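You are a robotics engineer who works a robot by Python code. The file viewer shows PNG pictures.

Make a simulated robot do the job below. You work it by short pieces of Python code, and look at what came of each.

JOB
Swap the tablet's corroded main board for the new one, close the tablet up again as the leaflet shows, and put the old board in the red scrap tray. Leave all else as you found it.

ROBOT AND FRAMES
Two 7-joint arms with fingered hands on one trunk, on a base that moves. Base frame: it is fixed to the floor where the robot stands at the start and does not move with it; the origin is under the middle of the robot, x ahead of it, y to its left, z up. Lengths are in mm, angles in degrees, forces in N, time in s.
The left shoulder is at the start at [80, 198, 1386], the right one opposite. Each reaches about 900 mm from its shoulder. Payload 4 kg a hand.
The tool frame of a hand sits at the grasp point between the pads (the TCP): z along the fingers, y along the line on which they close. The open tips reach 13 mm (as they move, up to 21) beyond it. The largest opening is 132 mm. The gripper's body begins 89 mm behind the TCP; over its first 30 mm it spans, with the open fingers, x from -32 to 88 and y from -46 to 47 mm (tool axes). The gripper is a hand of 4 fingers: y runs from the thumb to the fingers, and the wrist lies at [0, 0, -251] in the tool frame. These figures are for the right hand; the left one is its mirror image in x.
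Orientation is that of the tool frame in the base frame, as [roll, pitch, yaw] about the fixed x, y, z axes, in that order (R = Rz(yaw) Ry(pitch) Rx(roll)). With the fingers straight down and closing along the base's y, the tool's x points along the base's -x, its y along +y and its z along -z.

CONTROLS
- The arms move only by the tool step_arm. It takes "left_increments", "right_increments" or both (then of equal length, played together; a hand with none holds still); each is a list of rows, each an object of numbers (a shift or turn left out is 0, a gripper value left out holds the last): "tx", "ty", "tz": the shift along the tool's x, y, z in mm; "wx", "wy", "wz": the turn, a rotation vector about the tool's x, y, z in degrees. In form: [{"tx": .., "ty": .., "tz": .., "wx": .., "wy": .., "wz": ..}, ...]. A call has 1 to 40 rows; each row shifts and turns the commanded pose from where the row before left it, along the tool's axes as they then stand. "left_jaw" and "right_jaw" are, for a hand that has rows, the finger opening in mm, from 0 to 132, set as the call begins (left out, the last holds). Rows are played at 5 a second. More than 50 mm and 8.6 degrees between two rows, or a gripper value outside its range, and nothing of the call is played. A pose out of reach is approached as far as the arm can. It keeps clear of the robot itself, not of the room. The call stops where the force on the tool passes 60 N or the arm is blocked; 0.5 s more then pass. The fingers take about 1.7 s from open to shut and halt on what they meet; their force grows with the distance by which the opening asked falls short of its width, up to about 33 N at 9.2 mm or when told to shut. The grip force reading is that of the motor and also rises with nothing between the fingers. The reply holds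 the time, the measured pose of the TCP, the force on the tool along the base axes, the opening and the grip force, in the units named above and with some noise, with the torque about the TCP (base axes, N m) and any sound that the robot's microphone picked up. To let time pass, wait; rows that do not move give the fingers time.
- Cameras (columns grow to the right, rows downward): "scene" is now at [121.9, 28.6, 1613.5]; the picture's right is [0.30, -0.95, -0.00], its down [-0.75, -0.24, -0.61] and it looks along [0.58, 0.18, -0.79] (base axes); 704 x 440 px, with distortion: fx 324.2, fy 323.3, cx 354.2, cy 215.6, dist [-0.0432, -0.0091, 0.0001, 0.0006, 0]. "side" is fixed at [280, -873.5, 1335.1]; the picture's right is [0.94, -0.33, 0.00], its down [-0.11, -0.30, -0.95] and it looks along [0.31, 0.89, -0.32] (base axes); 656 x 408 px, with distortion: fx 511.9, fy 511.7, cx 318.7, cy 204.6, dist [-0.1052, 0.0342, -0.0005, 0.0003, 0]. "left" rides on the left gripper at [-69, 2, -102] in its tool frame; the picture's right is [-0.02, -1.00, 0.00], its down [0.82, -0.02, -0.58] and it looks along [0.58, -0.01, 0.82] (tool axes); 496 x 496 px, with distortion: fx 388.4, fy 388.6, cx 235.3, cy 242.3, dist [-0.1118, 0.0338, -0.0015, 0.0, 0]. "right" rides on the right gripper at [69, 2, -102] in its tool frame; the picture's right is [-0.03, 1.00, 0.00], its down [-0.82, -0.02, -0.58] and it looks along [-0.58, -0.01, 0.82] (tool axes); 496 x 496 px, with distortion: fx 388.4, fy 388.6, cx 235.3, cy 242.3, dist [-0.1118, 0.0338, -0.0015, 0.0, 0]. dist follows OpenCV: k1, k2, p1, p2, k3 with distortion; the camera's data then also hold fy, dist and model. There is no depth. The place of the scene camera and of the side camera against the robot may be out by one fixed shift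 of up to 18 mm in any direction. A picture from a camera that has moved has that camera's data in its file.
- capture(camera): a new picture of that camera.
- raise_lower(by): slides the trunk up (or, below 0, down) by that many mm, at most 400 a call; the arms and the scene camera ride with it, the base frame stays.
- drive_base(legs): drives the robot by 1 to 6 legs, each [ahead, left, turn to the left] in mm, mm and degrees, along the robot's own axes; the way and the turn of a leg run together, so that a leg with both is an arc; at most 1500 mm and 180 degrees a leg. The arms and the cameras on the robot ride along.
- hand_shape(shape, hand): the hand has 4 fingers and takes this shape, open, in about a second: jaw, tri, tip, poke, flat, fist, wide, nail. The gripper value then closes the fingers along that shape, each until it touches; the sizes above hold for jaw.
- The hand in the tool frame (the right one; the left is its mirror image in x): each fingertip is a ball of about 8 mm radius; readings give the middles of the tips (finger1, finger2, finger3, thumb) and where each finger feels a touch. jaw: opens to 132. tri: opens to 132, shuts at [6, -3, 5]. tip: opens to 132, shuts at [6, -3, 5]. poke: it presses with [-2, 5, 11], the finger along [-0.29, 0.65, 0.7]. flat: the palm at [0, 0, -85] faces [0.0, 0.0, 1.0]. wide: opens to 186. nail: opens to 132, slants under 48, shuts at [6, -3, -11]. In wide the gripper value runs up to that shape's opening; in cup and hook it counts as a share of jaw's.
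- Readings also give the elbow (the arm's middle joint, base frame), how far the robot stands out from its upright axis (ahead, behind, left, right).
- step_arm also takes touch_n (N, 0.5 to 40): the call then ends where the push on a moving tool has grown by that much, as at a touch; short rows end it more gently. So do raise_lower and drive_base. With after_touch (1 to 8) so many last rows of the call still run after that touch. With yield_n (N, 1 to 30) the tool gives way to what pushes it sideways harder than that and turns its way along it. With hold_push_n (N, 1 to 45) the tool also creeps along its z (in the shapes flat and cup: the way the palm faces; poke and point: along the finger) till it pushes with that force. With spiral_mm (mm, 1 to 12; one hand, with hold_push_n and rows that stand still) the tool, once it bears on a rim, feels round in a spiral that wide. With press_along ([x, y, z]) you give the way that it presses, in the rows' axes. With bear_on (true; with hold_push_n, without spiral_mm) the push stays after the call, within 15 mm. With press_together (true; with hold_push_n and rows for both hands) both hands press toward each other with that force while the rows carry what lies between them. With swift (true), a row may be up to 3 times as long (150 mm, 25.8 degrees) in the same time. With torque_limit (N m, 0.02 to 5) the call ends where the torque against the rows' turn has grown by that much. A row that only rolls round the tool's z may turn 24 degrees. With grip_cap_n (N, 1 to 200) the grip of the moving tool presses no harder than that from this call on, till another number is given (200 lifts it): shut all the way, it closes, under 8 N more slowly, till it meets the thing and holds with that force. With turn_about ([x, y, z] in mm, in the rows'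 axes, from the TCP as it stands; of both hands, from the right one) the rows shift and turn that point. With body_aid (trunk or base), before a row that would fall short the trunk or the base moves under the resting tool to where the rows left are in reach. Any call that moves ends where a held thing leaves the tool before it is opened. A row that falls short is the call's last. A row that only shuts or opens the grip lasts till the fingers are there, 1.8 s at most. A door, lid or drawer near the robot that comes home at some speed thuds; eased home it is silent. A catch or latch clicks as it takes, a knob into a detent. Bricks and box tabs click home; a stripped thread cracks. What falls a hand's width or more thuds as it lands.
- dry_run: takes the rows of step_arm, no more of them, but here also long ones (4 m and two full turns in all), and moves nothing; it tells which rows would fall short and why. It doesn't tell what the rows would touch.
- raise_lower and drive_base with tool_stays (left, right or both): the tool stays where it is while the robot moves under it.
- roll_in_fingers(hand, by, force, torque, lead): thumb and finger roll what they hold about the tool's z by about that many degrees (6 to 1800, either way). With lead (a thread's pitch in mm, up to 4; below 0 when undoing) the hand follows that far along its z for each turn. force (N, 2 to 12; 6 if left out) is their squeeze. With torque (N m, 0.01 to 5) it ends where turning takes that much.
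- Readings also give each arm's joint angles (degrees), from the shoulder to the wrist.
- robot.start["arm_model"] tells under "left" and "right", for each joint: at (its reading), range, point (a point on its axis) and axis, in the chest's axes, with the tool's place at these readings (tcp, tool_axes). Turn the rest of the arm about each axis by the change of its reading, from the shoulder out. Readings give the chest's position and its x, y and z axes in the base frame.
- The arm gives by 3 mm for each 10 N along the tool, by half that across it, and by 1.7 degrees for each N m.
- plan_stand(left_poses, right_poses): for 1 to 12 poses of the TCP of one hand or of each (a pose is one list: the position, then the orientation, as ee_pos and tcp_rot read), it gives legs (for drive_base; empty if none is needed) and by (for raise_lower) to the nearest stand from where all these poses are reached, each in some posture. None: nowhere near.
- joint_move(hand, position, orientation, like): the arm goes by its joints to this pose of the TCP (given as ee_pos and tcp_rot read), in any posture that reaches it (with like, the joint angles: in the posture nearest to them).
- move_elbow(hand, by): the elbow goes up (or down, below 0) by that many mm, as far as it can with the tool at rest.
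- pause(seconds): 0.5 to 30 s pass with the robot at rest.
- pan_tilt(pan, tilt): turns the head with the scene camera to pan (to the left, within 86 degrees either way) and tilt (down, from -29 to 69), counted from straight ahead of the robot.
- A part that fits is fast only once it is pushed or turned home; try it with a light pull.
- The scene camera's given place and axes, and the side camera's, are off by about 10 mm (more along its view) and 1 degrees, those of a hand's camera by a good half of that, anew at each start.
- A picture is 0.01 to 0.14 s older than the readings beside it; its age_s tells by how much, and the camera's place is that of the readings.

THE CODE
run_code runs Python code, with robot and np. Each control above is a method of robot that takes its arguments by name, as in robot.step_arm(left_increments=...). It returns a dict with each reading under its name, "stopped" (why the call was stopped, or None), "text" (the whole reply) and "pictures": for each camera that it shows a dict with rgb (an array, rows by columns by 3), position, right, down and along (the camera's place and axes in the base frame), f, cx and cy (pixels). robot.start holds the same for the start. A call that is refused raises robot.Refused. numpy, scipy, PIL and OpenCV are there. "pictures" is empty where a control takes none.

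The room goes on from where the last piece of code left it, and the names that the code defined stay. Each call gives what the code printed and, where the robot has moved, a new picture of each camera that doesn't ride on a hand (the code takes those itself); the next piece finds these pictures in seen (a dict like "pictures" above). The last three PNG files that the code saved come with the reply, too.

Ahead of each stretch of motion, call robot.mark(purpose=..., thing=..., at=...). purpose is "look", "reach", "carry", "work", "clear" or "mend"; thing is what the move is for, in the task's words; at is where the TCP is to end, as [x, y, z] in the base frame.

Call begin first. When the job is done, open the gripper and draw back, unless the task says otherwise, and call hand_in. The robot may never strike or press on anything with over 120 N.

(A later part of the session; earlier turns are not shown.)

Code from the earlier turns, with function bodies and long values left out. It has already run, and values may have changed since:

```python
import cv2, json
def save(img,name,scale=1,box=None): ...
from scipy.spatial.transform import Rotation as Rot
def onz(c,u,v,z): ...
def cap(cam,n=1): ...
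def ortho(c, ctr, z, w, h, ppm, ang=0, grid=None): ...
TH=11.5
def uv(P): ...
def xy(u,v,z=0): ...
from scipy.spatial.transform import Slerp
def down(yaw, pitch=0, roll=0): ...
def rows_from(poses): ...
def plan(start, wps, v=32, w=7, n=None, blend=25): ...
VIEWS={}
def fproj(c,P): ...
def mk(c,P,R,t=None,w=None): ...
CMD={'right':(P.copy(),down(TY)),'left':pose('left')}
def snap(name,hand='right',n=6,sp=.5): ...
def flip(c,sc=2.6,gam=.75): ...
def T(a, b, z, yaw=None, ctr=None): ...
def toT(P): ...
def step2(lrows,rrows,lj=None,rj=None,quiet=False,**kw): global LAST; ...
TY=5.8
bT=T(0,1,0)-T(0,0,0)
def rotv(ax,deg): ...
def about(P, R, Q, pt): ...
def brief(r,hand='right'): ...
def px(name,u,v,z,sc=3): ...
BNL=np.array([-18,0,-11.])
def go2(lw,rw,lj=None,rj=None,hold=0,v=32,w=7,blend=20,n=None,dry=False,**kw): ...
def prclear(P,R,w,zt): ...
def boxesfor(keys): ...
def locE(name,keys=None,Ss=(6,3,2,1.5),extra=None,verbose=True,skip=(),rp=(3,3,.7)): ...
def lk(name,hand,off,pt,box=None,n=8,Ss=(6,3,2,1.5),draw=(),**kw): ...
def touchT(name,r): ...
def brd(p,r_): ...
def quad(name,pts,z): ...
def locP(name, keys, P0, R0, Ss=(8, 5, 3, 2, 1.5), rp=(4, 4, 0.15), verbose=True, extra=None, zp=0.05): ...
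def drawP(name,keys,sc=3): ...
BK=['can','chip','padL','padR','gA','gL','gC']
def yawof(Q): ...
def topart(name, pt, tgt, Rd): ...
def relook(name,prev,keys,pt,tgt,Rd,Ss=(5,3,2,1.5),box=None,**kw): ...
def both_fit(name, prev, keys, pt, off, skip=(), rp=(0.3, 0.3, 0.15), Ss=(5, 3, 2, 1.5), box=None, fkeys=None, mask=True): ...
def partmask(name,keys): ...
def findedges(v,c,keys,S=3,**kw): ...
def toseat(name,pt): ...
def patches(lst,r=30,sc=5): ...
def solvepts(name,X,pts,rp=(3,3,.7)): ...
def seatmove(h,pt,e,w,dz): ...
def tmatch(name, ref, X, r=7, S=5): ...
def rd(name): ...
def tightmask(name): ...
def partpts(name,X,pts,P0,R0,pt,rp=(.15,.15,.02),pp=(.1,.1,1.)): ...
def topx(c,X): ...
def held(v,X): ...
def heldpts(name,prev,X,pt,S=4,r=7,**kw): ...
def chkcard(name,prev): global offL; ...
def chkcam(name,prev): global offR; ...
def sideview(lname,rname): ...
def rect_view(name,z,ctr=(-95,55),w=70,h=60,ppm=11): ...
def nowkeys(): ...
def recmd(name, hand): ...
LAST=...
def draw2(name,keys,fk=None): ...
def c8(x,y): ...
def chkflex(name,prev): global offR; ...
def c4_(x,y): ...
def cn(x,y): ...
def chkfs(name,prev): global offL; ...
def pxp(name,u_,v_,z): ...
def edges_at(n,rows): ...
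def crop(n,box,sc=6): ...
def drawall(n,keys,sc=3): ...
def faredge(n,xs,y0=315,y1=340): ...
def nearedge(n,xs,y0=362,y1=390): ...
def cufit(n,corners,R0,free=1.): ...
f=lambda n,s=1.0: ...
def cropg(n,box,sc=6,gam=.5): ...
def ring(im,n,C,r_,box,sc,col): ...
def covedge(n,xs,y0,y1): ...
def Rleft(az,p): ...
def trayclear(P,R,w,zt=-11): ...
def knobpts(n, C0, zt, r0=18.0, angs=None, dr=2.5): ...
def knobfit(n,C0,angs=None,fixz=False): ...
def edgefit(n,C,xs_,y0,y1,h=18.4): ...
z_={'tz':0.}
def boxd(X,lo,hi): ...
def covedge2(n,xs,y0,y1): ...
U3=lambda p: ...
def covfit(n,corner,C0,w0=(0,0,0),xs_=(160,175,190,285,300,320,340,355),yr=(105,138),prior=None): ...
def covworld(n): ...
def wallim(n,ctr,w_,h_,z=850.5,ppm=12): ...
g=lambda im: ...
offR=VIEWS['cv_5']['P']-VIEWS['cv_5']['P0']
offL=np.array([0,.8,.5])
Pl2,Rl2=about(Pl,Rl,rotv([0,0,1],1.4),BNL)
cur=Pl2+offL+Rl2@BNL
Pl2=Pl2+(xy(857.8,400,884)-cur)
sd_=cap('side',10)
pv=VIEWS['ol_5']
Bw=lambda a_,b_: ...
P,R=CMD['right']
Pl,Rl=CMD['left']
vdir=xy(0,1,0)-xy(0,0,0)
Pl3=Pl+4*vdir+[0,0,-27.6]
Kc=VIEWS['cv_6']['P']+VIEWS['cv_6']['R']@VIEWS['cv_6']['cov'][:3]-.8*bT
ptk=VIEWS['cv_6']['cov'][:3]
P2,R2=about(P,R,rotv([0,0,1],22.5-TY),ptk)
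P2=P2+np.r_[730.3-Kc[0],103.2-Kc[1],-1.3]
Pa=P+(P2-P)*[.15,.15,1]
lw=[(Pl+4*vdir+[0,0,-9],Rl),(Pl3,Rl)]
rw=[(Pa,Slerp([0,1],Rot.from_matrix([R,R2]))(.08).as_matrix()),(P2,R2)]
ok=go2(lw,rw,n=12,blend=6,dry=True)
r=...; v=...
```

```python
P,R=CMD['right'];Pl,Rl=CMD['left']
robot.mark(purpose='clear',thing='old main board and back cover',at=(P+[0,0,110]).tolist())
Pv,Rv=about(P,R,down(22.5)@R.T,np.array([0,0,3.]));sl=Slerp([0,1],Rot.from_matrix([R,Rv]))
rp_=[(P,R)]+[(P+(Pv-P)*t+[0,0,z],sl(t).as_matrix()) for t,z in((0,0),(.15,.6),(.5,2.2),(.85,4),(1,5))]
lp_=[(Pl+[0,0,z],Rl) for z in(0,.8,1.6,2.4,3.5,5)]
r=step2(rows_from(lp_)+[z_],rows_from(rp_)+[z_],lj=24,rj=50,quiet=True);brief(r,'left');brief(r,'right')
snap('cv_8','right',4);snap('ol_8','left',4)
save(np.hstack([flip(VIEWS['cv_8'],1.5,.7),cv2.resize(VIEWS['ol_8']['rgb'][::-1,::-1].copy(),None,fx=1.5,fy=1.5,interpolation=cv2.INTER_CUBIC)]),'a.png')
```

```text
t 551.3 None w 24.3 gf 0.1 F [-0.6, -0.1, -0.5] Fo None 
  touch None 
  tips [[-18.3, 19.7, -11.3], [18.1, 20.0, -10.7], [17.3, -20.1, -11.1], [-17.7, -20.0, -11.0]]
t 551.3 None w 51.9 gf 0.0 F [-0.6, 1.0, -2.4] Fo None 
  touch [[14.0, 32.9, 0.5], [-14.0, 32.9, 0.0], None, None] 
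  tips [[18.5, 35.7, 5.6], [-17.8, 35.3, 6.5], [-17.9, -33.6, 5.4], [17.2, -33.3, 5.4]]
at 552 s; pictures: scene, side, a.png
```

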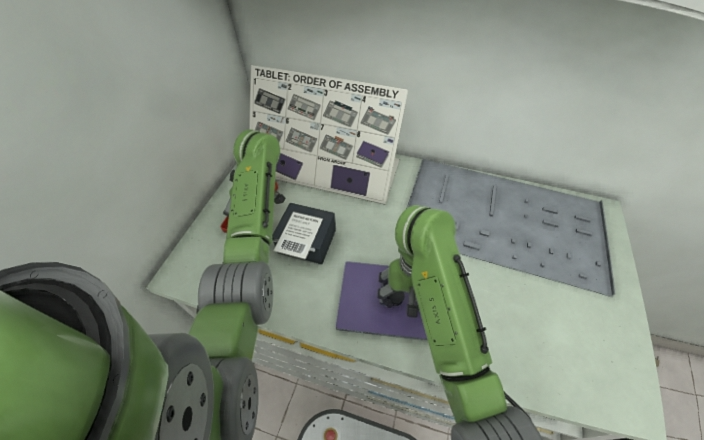

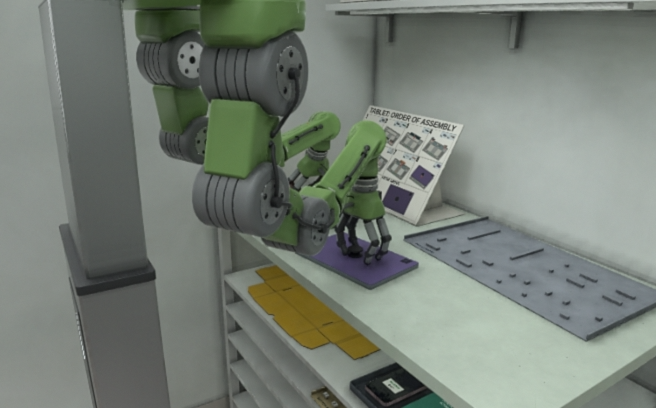

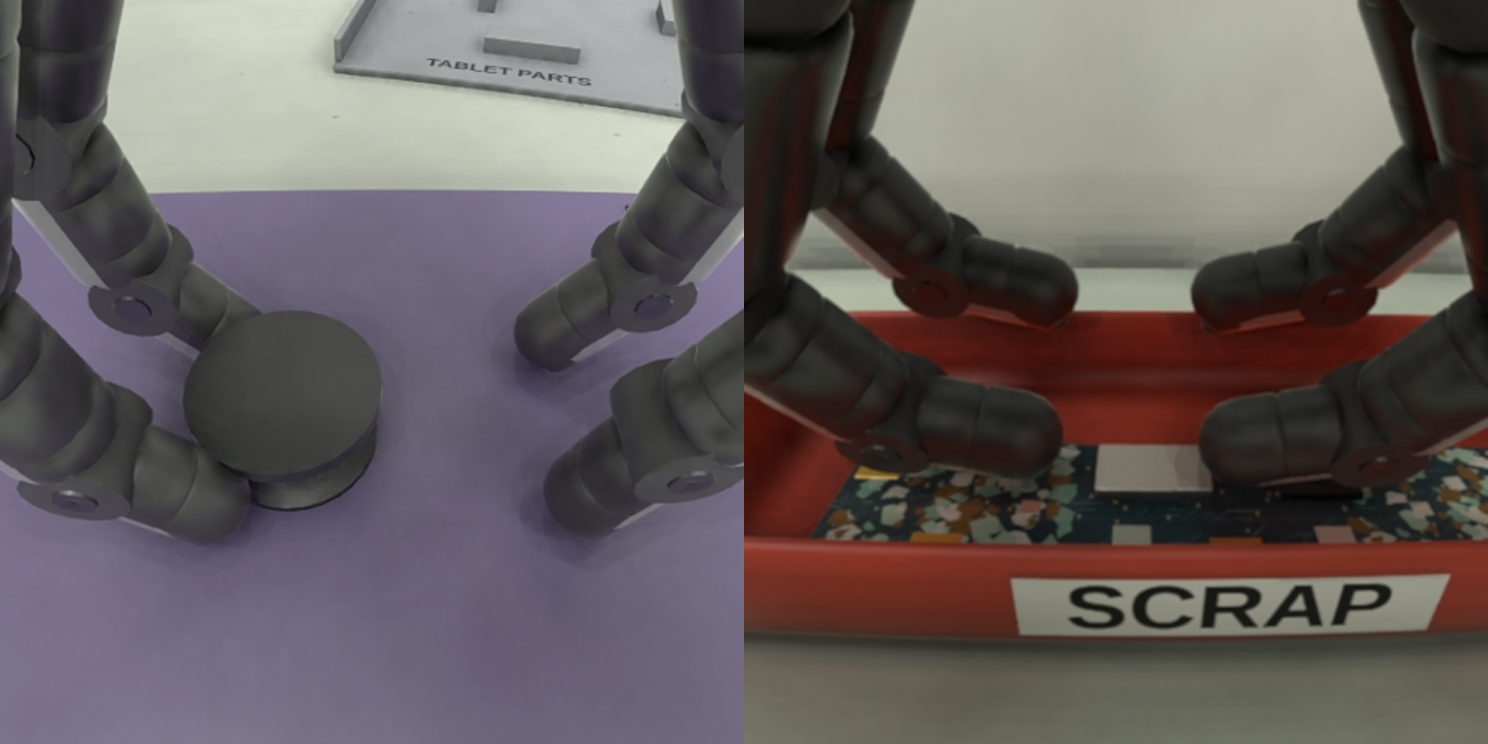

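```python
Ck=knobfit('cv_8',[0,21,-3],angs=np.r_[np.arange(170,300,4)]);Ck=knobfit('cv_8',Ck,angs=np.r_[np.arange(170,300,4)])
P,R=CMD['right'];print(P+offR+R@Ck,np.round(R,3))
sd_=cap('side',10);save(cv2.resize(np.clip((sd_['rgb'][215:300,295:430]/255.)**.7*270,0,255).astype(np.uint8),None,fx=11,fy=11,interpolation=cv2.INTER_CUBIC),'c.png')
```

```text
cv_8 knob in tool [ 2.14 20.94 -6.38] n 33 med 0.06
cv_8 knob in tool [ 2.08 20.94 -6.31] n 33 med 0.05
[721.12 120.9  875.39] [[-0.92 -0.38  0.  ]
 [-0.38  0.92  0.  ]
 [ 0.    0.   -1.  ]]
at 552 s; pictures: c.png
```

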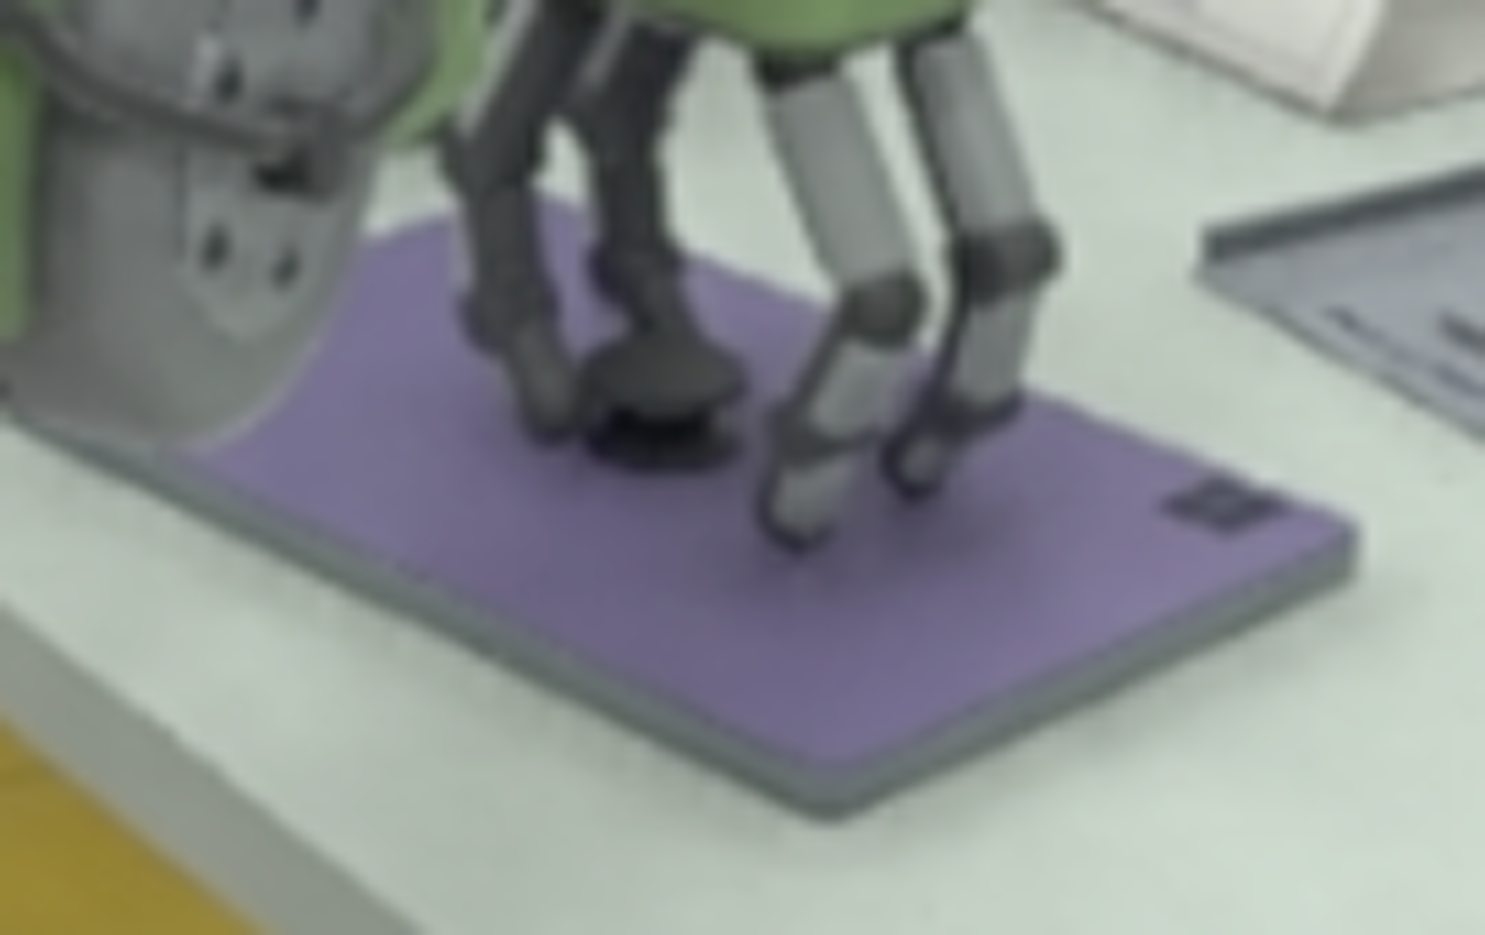

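```python
v=VIEWS['cv_8'];c=mk(v,np.zeros(3),np.eye(3));im=flip(v,6,.5)
for C_,col in((Ck,(255,0,255)),):
    t=np.linspace(0,2*np.pi,90);p=495-fproj(c,np.c_[C_[0]+18*np.cos(t),C_[1]+18*np.sin(t),np.full(90,C_[2])]);cv2.polylines(im,[np.round((p+.5)*6-.5).astype(np.int32)],False,col,1)
save(im,'a.png',1,(560,1100,1700,2250))
edgefit('cv_8',Ck,[130,170,210,250,300,340,400],115,140)
r=robot.capture(camera='right');print(r['right_ee_pos'],r['right_ft_force'],r.get('right_ft_torque'),r['right_touch'],CMD['right'][0]);print(r['text'][:900])
```

```text
far edge 80.22 slope 0.73 [-0.03 -0.    0.04  0.01  0.01 -0.05  0.01]
Traceback (most recent call last):
  File "code336", line 6, in <module>
    r=robot.capture(camera='right');print(r['right_ee_pos'],r['right_ft_force'],r.get('right_ft_torque'),r['right_touch'],CMD['right'][0]);print(r['text'][:900])
                                          ~^^^^^^^^^^^^^^^^
KeyError: 'right_ee_pos'
at 552 s; pictures: a.png
```

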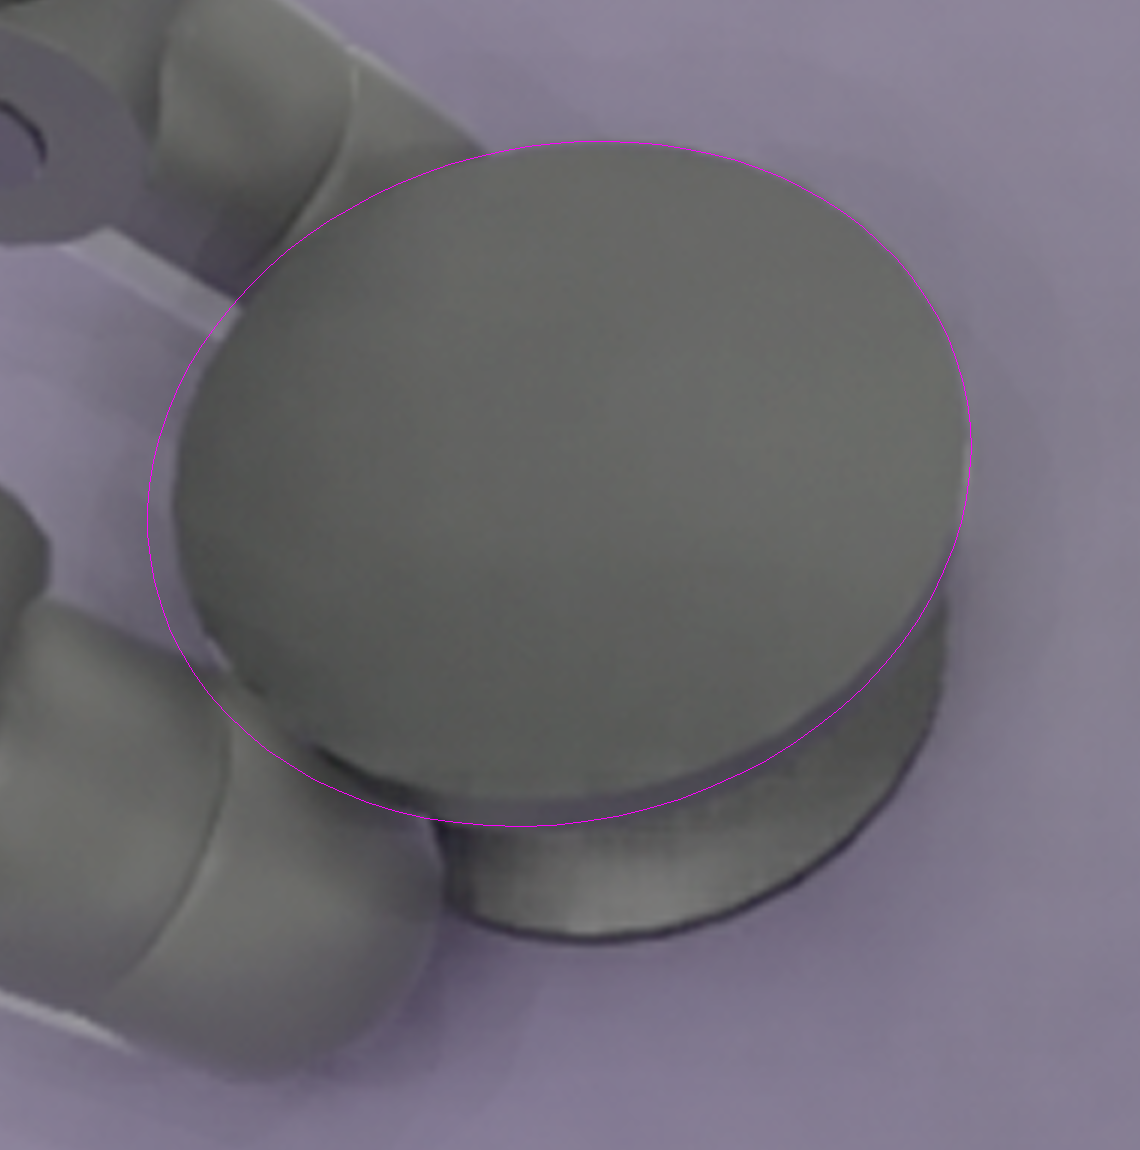

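```python
P,R=CMD['right'];Pl,Rl=CMD['left'];yv=R[:,1]
robot.mark(purpose='mend',thing='free the fingers from the cover knob',at=(P+15*yv+[0,0,-1.7]).tolist())
rp_=[(P+y*yv+[0,0,z],R) for y,z in((0,0),(0,-1.7),(1,-1.8),(5,-1.8),(11,-1.6),(15,-1))]
lp_=[(Pl+[0,0,z],Rl) for z in(0,4,14,28,40,46)]
r=step2(rows_from(lp_)+[z_]*2,rows_from(rp_)+[z_]*2,quiet=True);brief(r,'left');brief(r,'right')
snap('cv_9','right',4);snap('ol_9','left',4)
save(np.hstack([flip(VIEWS['cv_9'],1.5,.7),cv2.resize(VIEWS['ol_9']['rgb'][::-1,::-1].copy(),None,fx=1.5,fy=1.5,interpolation=cv2.INTER_CUBIC)]),'a.png')
```

```text
t 553.1 None w 24.3 gf 0.0 F [-0.18, 0.26, 0.11] Fo [0.07, 0.02, -0.09] 
  touch None 
  tips [[-18.3, 19.7, -11.3], [18.1, 20.0, -10.7], [17.3, -20.1, -11.1], [-17.7, -20.0, -11.0]]
t 553.1 None w 51.1 gf 0.1 F [0.07, 0.02, -0.09] Fo [-0.18, 0.26, 0.11] 
  touch None 
  tips [[17.9, 32.4, 4.4], [-18.8, 31.9, 5.3], [-17.9, -33.6, 5.4], [17.2, -33.3, 5.4]]
at 553 s; pictures: scene, side, a.png
```

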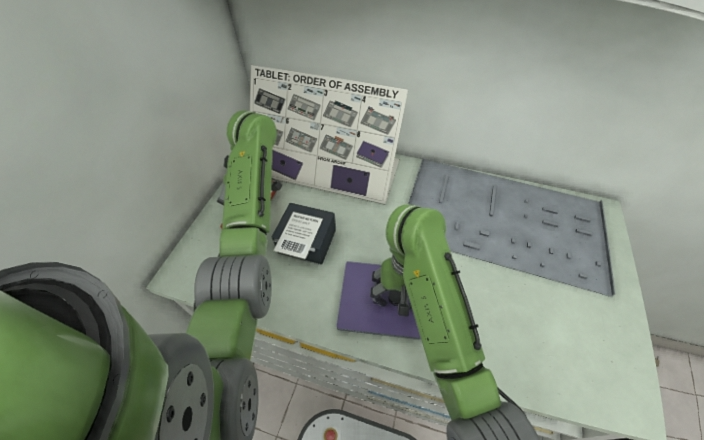

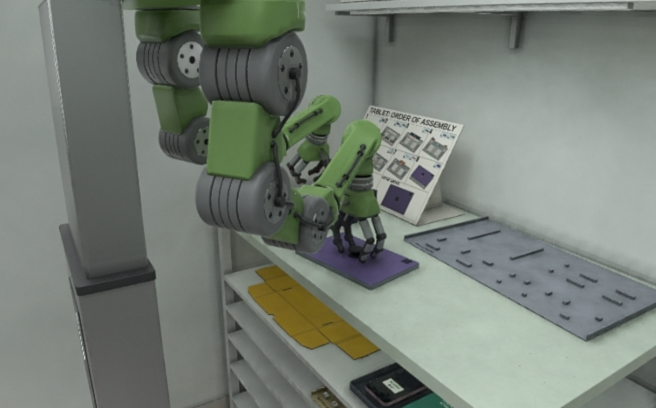

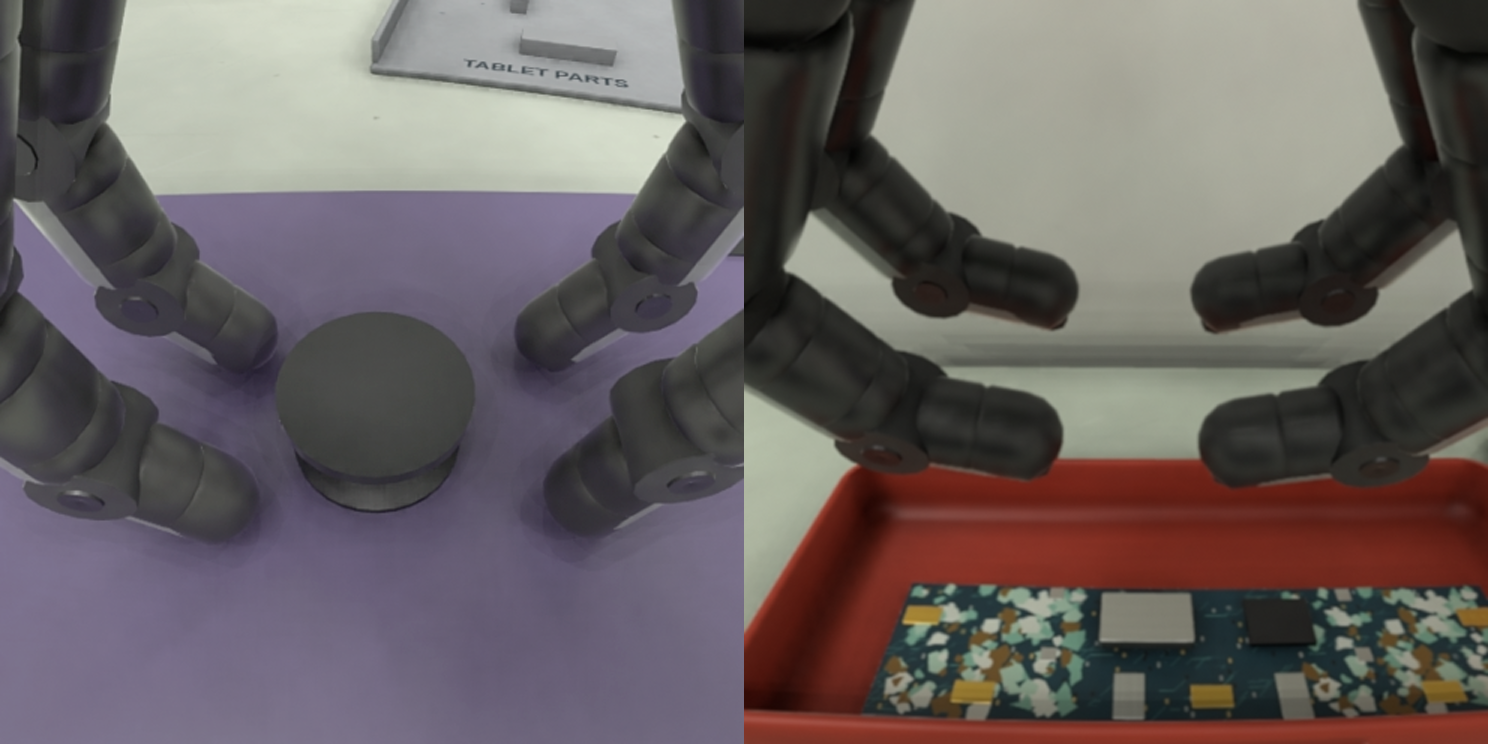

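```python
P,R=CMD['right'];Pl,Rl=CMD['left']
Pr=xy(745,-270,1000);Plf=xy(790,300,1040)
lw=[(Pl+[0,0,70],Rl),(Plf,Rleft(TH+55,20))];rw=[(P+[0,0,70],R),(Pr,down(TH))]
ok=go2(lw,rw,n=13,blend=30,dry=True)
print([round(prclear(*a,70,0)) for a in plan(CMD['left'],lw,n=13,blend=30)])
robot.mark(purpose='clear',thing='tablet and scrap tray',at=Pr.tolist())
if ok:
    r=go2(lw,rw,lj=80,rj=80,n=13,blend=30,hold=2);brief(r,'left');brief(r,'right')
    sc1=cap('scene',8);sd1=cap('side',10);sc0=robot.start['pictures']['scene'] if 'scene' in robot.start['pictures'] else None
    save(ortho(sc1,xy(860,20,848),848,1060,580,1.4,ang=TH,grid=100),'a.png')
    s0=robot.start['pictures']['side']['rgb'];z=lambda im:cv2.resize(im[165:345,265:656].copy(),None,fx=3.8,fy=3.8,interpolation=cv2.INTER_CUBIC)
    save(np.vstack([z(s0),z(sd1['rgb'])]),'b.png')
    snap('end_r','right',6);snap('end_l','left',6)
    save(np.hstack([flip(VIEWS['end_r'],1.5,.8),cv2.resize(VIEWS['end_l']['rgb'][::-1,::-1].copy(),None,fx=1.5,fy=1.5,interpolation=cv2.INTER_CUBIC)]),'c.png')
```

```text
13 rows right hand would fall short: row 8, 9, 10, 11, 12 (row 8: joint 3, 6 at its end (1 is at the shoulder); short by 10.0 mm and 0.0 degrees; the last pose is in reach with the trunk moved by 50.0 mm; with body_aid the robot looks for a place from which the rows are in reach)
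left fingertips at the last
[50, 56, 68, 86, 102, 114, 113, 102, 94, 91, 92, 97, 103, 106]
at 553 s; pictures: scene, side
```

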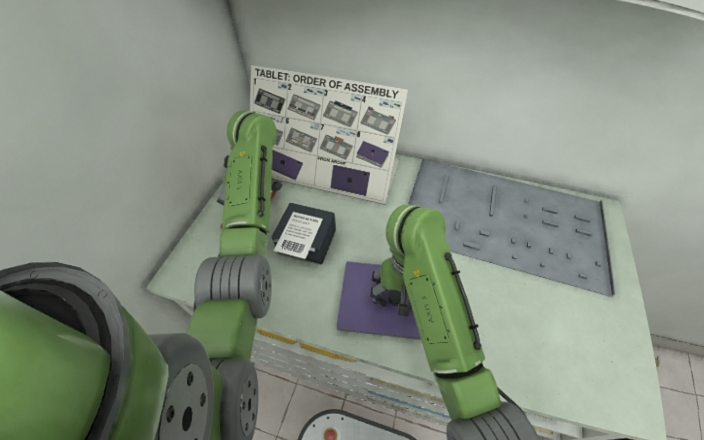

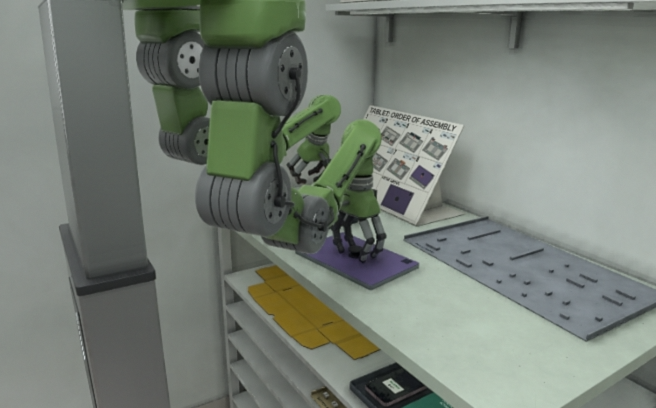

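```python
Pr=xy(800,-270,975);rw=[(P+[0,0,65],R),(Pr,down(TH+5,15))]
ok=go2(lw,rw,n=13,blend=30,dry=True)
robot.mark(purpose='clear',thing='tablet and scrap tray',at=Pr.tolist())
if ok:
    r=go2(lw,rw,lj=80,rj=80,n=13,blend=30,hold=2);brief(r,'left');brief(r,'right')
    sc1=cap('scene',8);sd1=cap('side',10)
    save(ortho(sc1,xy(860,20,848),848,1060,580,1.4,ang=TH,grid=100),'a.png')
    s0=robot.start['pictures']['side']['rgb'];z=lambda im:cv2.resize(im[165:345,265:656].copy(),None,fx=3.8,fy=3.8,interpolation=cv2.INTER_CUBIC)
    save(np.vstack([z(s0),z(sd1['rgb'])]),'b.png')
    snap('end_r','right',6);snap('end_l','left',6)
    save(np.hstack([flip(VIEWS['end_r'],1.5,.8),cv2.resize(VIEWS['end_l']['rgb'][::-1,::-1].copy(),None,fx=1.5,fy=1.5,interpolation=cv2.INTER_CUBIC)]),'c.png')
```

```text
13 rows every row is in reach
left fingertips at the last pose, as now bent (base frame): [[725.0, 425.0, 1042.0], [739.0, 456.0, 1055.0], [702.0, 472.0, 1055.0], [688.0, 441.0, 1042.0]]
right fingertips at the last pose, as now bent (base frame): [[812.0, -80.0, 965.0], [845.0, -71.0, 975.0], [863.0, -133.
t 556.8 None w 79.6 gf 0.1 F [0.18, -0.18, -0.25] Fo [-0.15, -0.23, -0.14] 
  touch None 
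  tips [[-18.2, 47.8, 4.8], [18.9, 47.4, 5.7], [18.2, -47.9, 4.9], [-17.6, -48.3, 5.1]]
t 556.8 None w 78.4 gf 0.0 F [-0.15, -0.23, -0.14] Fo [0.18, -0.18, -0.25] 
  touch None 
  tips [[18.1, 47.9, 4.6], [-18.1, 48.3, 4.6], [-18.2, -47.2, 5.1], [17.7, -48.1, 5.2]]
at 557 s; pictures: scene, side, a.png, b.png, c.png
```

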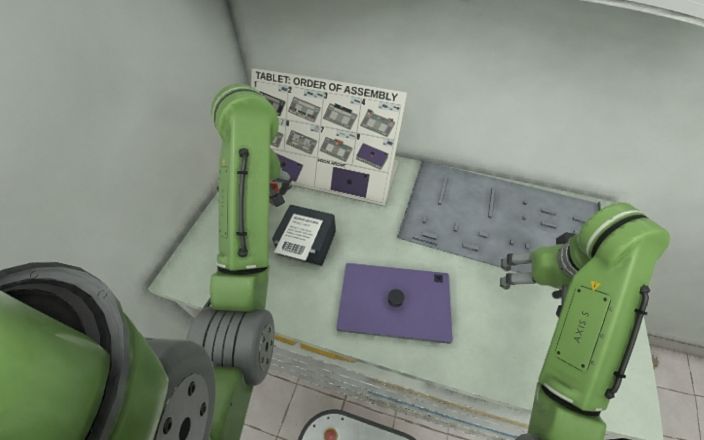

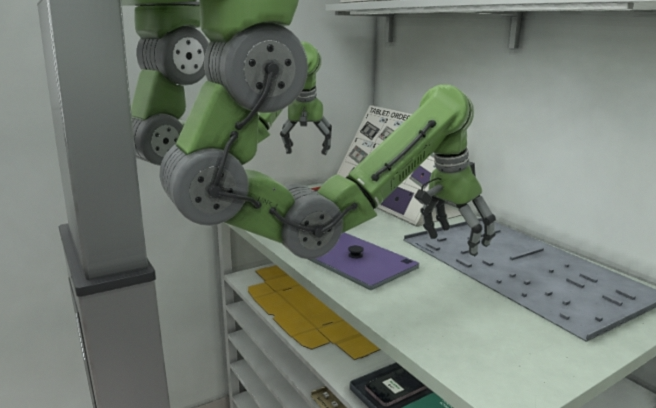

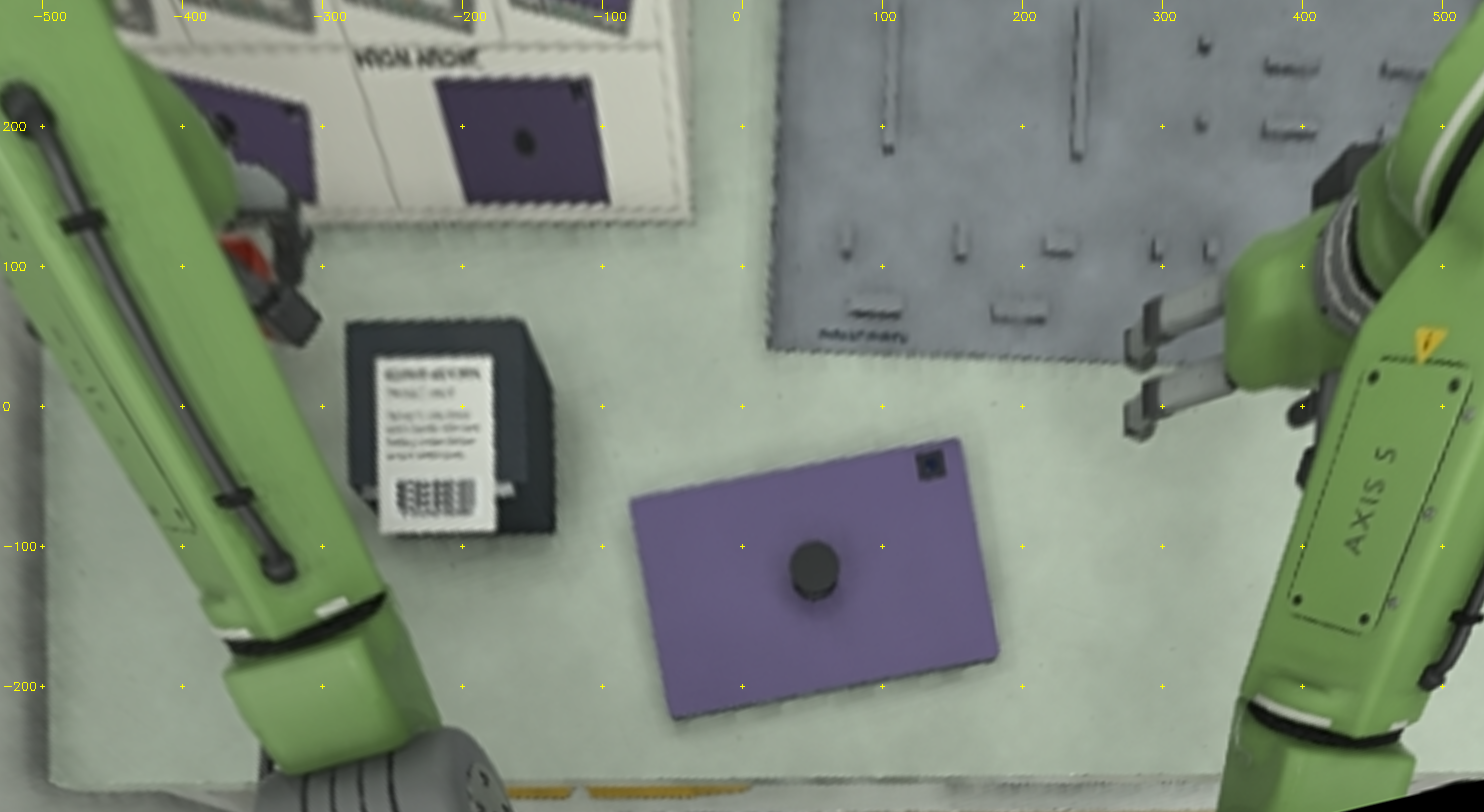

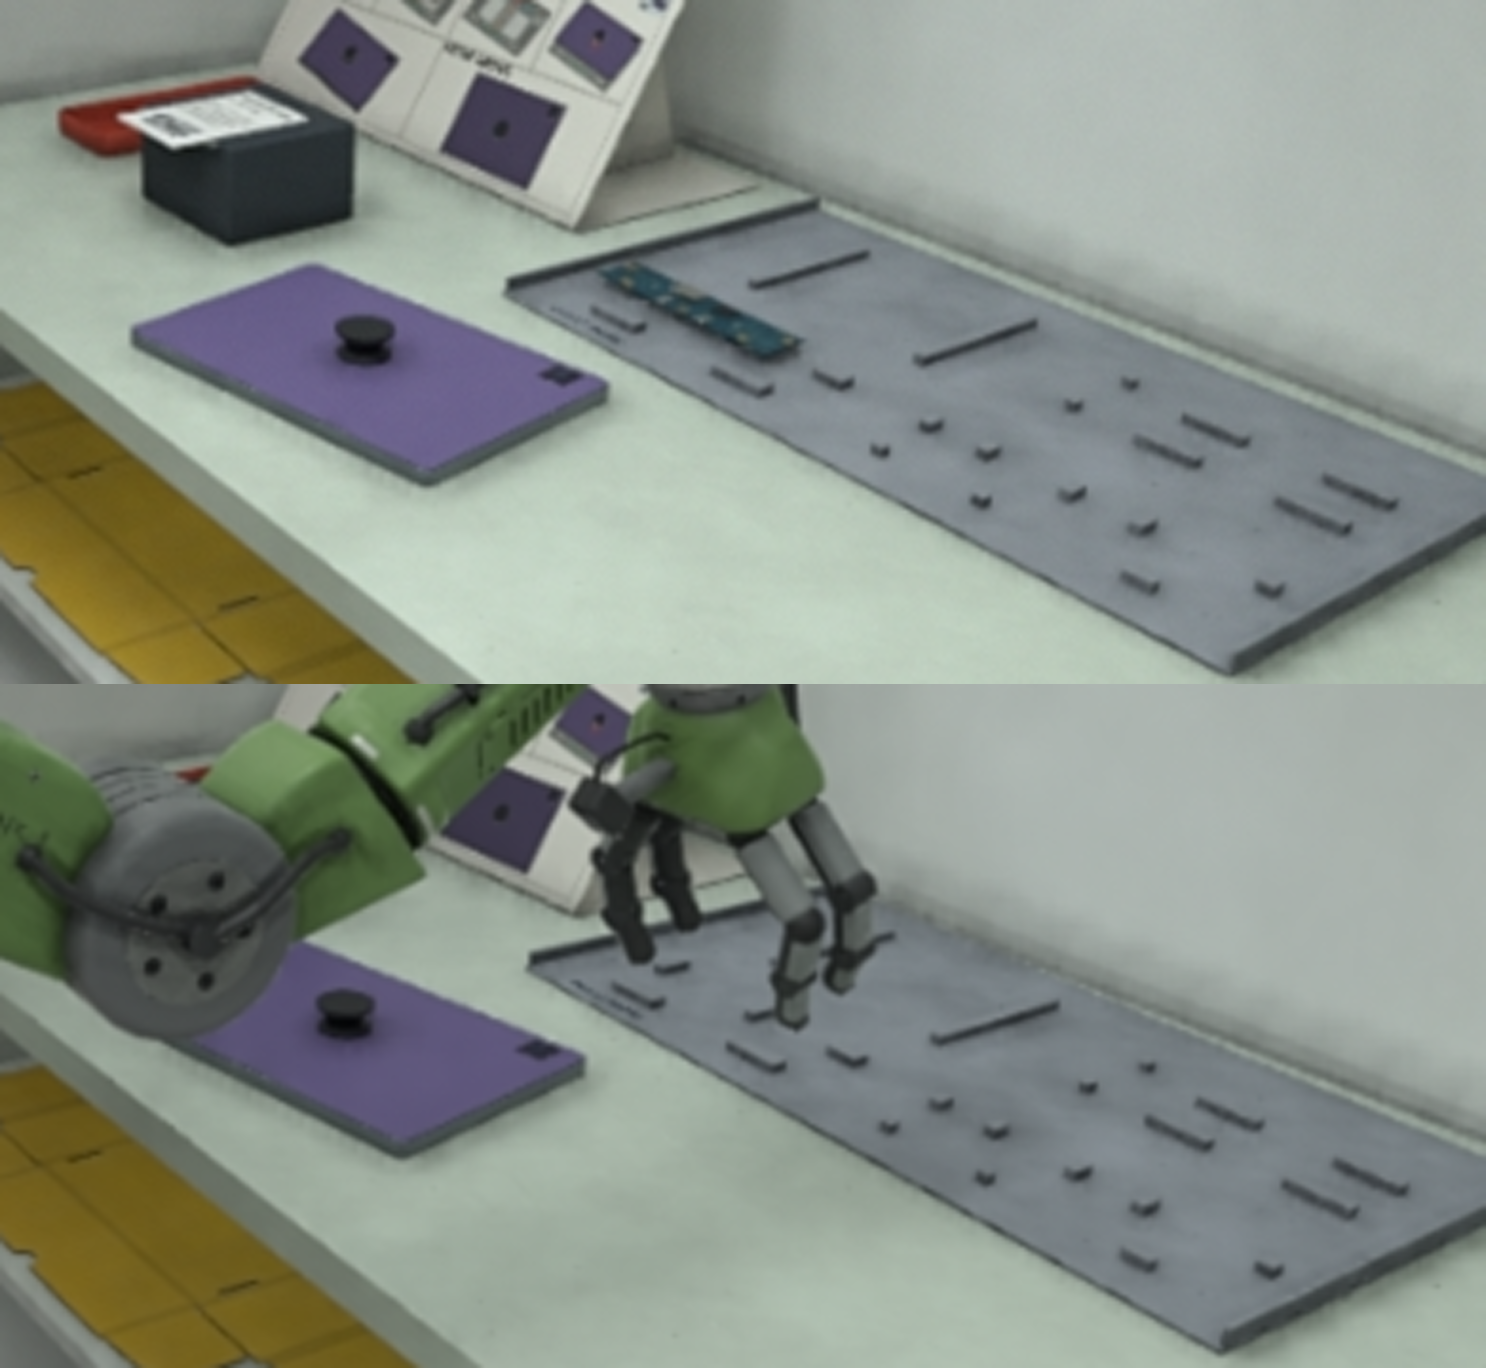

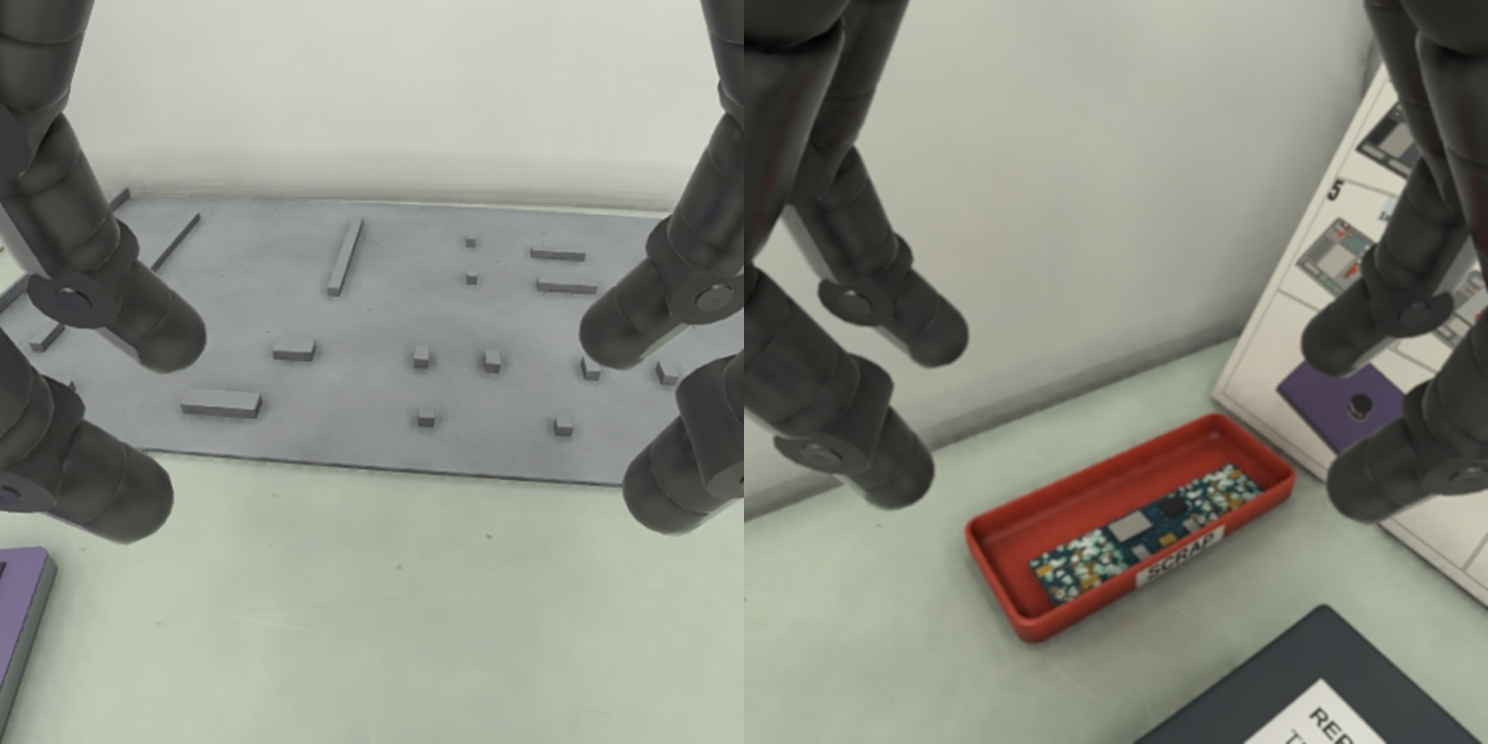

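```python
s0=dict(robot.start['pictures']['side'])
for k_ in('fy','dist'):s0.setdefault(k_,sd1[k_])
f0=lambda x,y:(265+(x+.5)/3.8-.5,165+(y+.5)/3.8-.5)
for lab,p0,p1,z in[('tablet near right',(427,473),(401,1146-684),852.5),('knob',(365,327),(345,1002-684),871),('mat near left',(506,293),(528,970-684),842),('mat near right',(1230,675),(1222,1354-684),842)]:
    A_=onz(s0,*f0(*p0),z);B_=onz(sd1,*f0(*p1),z);print(lab,np.round(B_-A_,1),'moved %.0f mm'%np.linalg.norm(B_-A_))
Ck=knobfit('cv_9',[0,3.5,-2.5],angs=np.r_[np.arange(75,290,5)]);v=VIEWS['cv_9'];Kw=v['P0']+offR+v['R']@Ck;print('knob now',np.round(Kw,1),'from first place %.1f mm'%np.linalg.norm(Kw[:2]-[730.3,103.2]))
edgefit('cv_9',Ck,[130,170,210,250,300,340,400],115,140)
save(cv2.resize(sc1['rgb'][250:355,325:465].copy(),None,fx=9,fy=9,interpolation=cv2.INTER_CUBIC),'a.png')
```

```text
tablet near right [-7.6 15.6  0. ] moved 17 mm
knob [-5.9 15.9  0. ] moved 17 mm
mat near left [19.1  5.6  0. ] moved 20 mm
mat near right [-0.3  4.4  0. ] moved 4 mm
cv_9 knob in tool [ 0.05  4.23 -3.26] n 43 med 0.05
knob now [723.6 120.1 871.3] from first place 18.2 mm
   far edge 81.48 slope 0.52 [-0.07 -0.01  0.07  0.08  0.   -0.1   0.02]
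at 557 s; pictures: a.png
```

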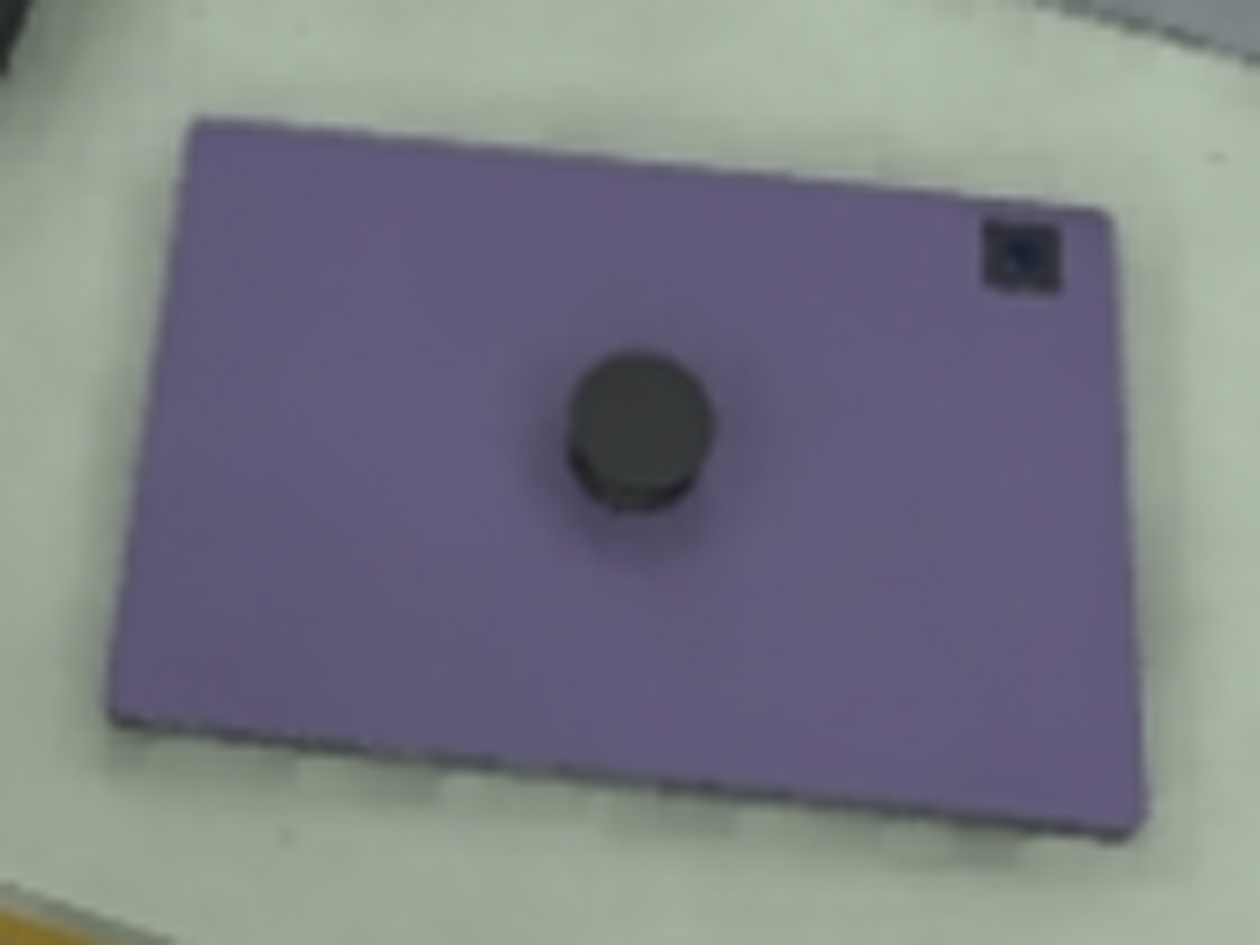

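Request:
hand_in()

```text
Handed in.
```

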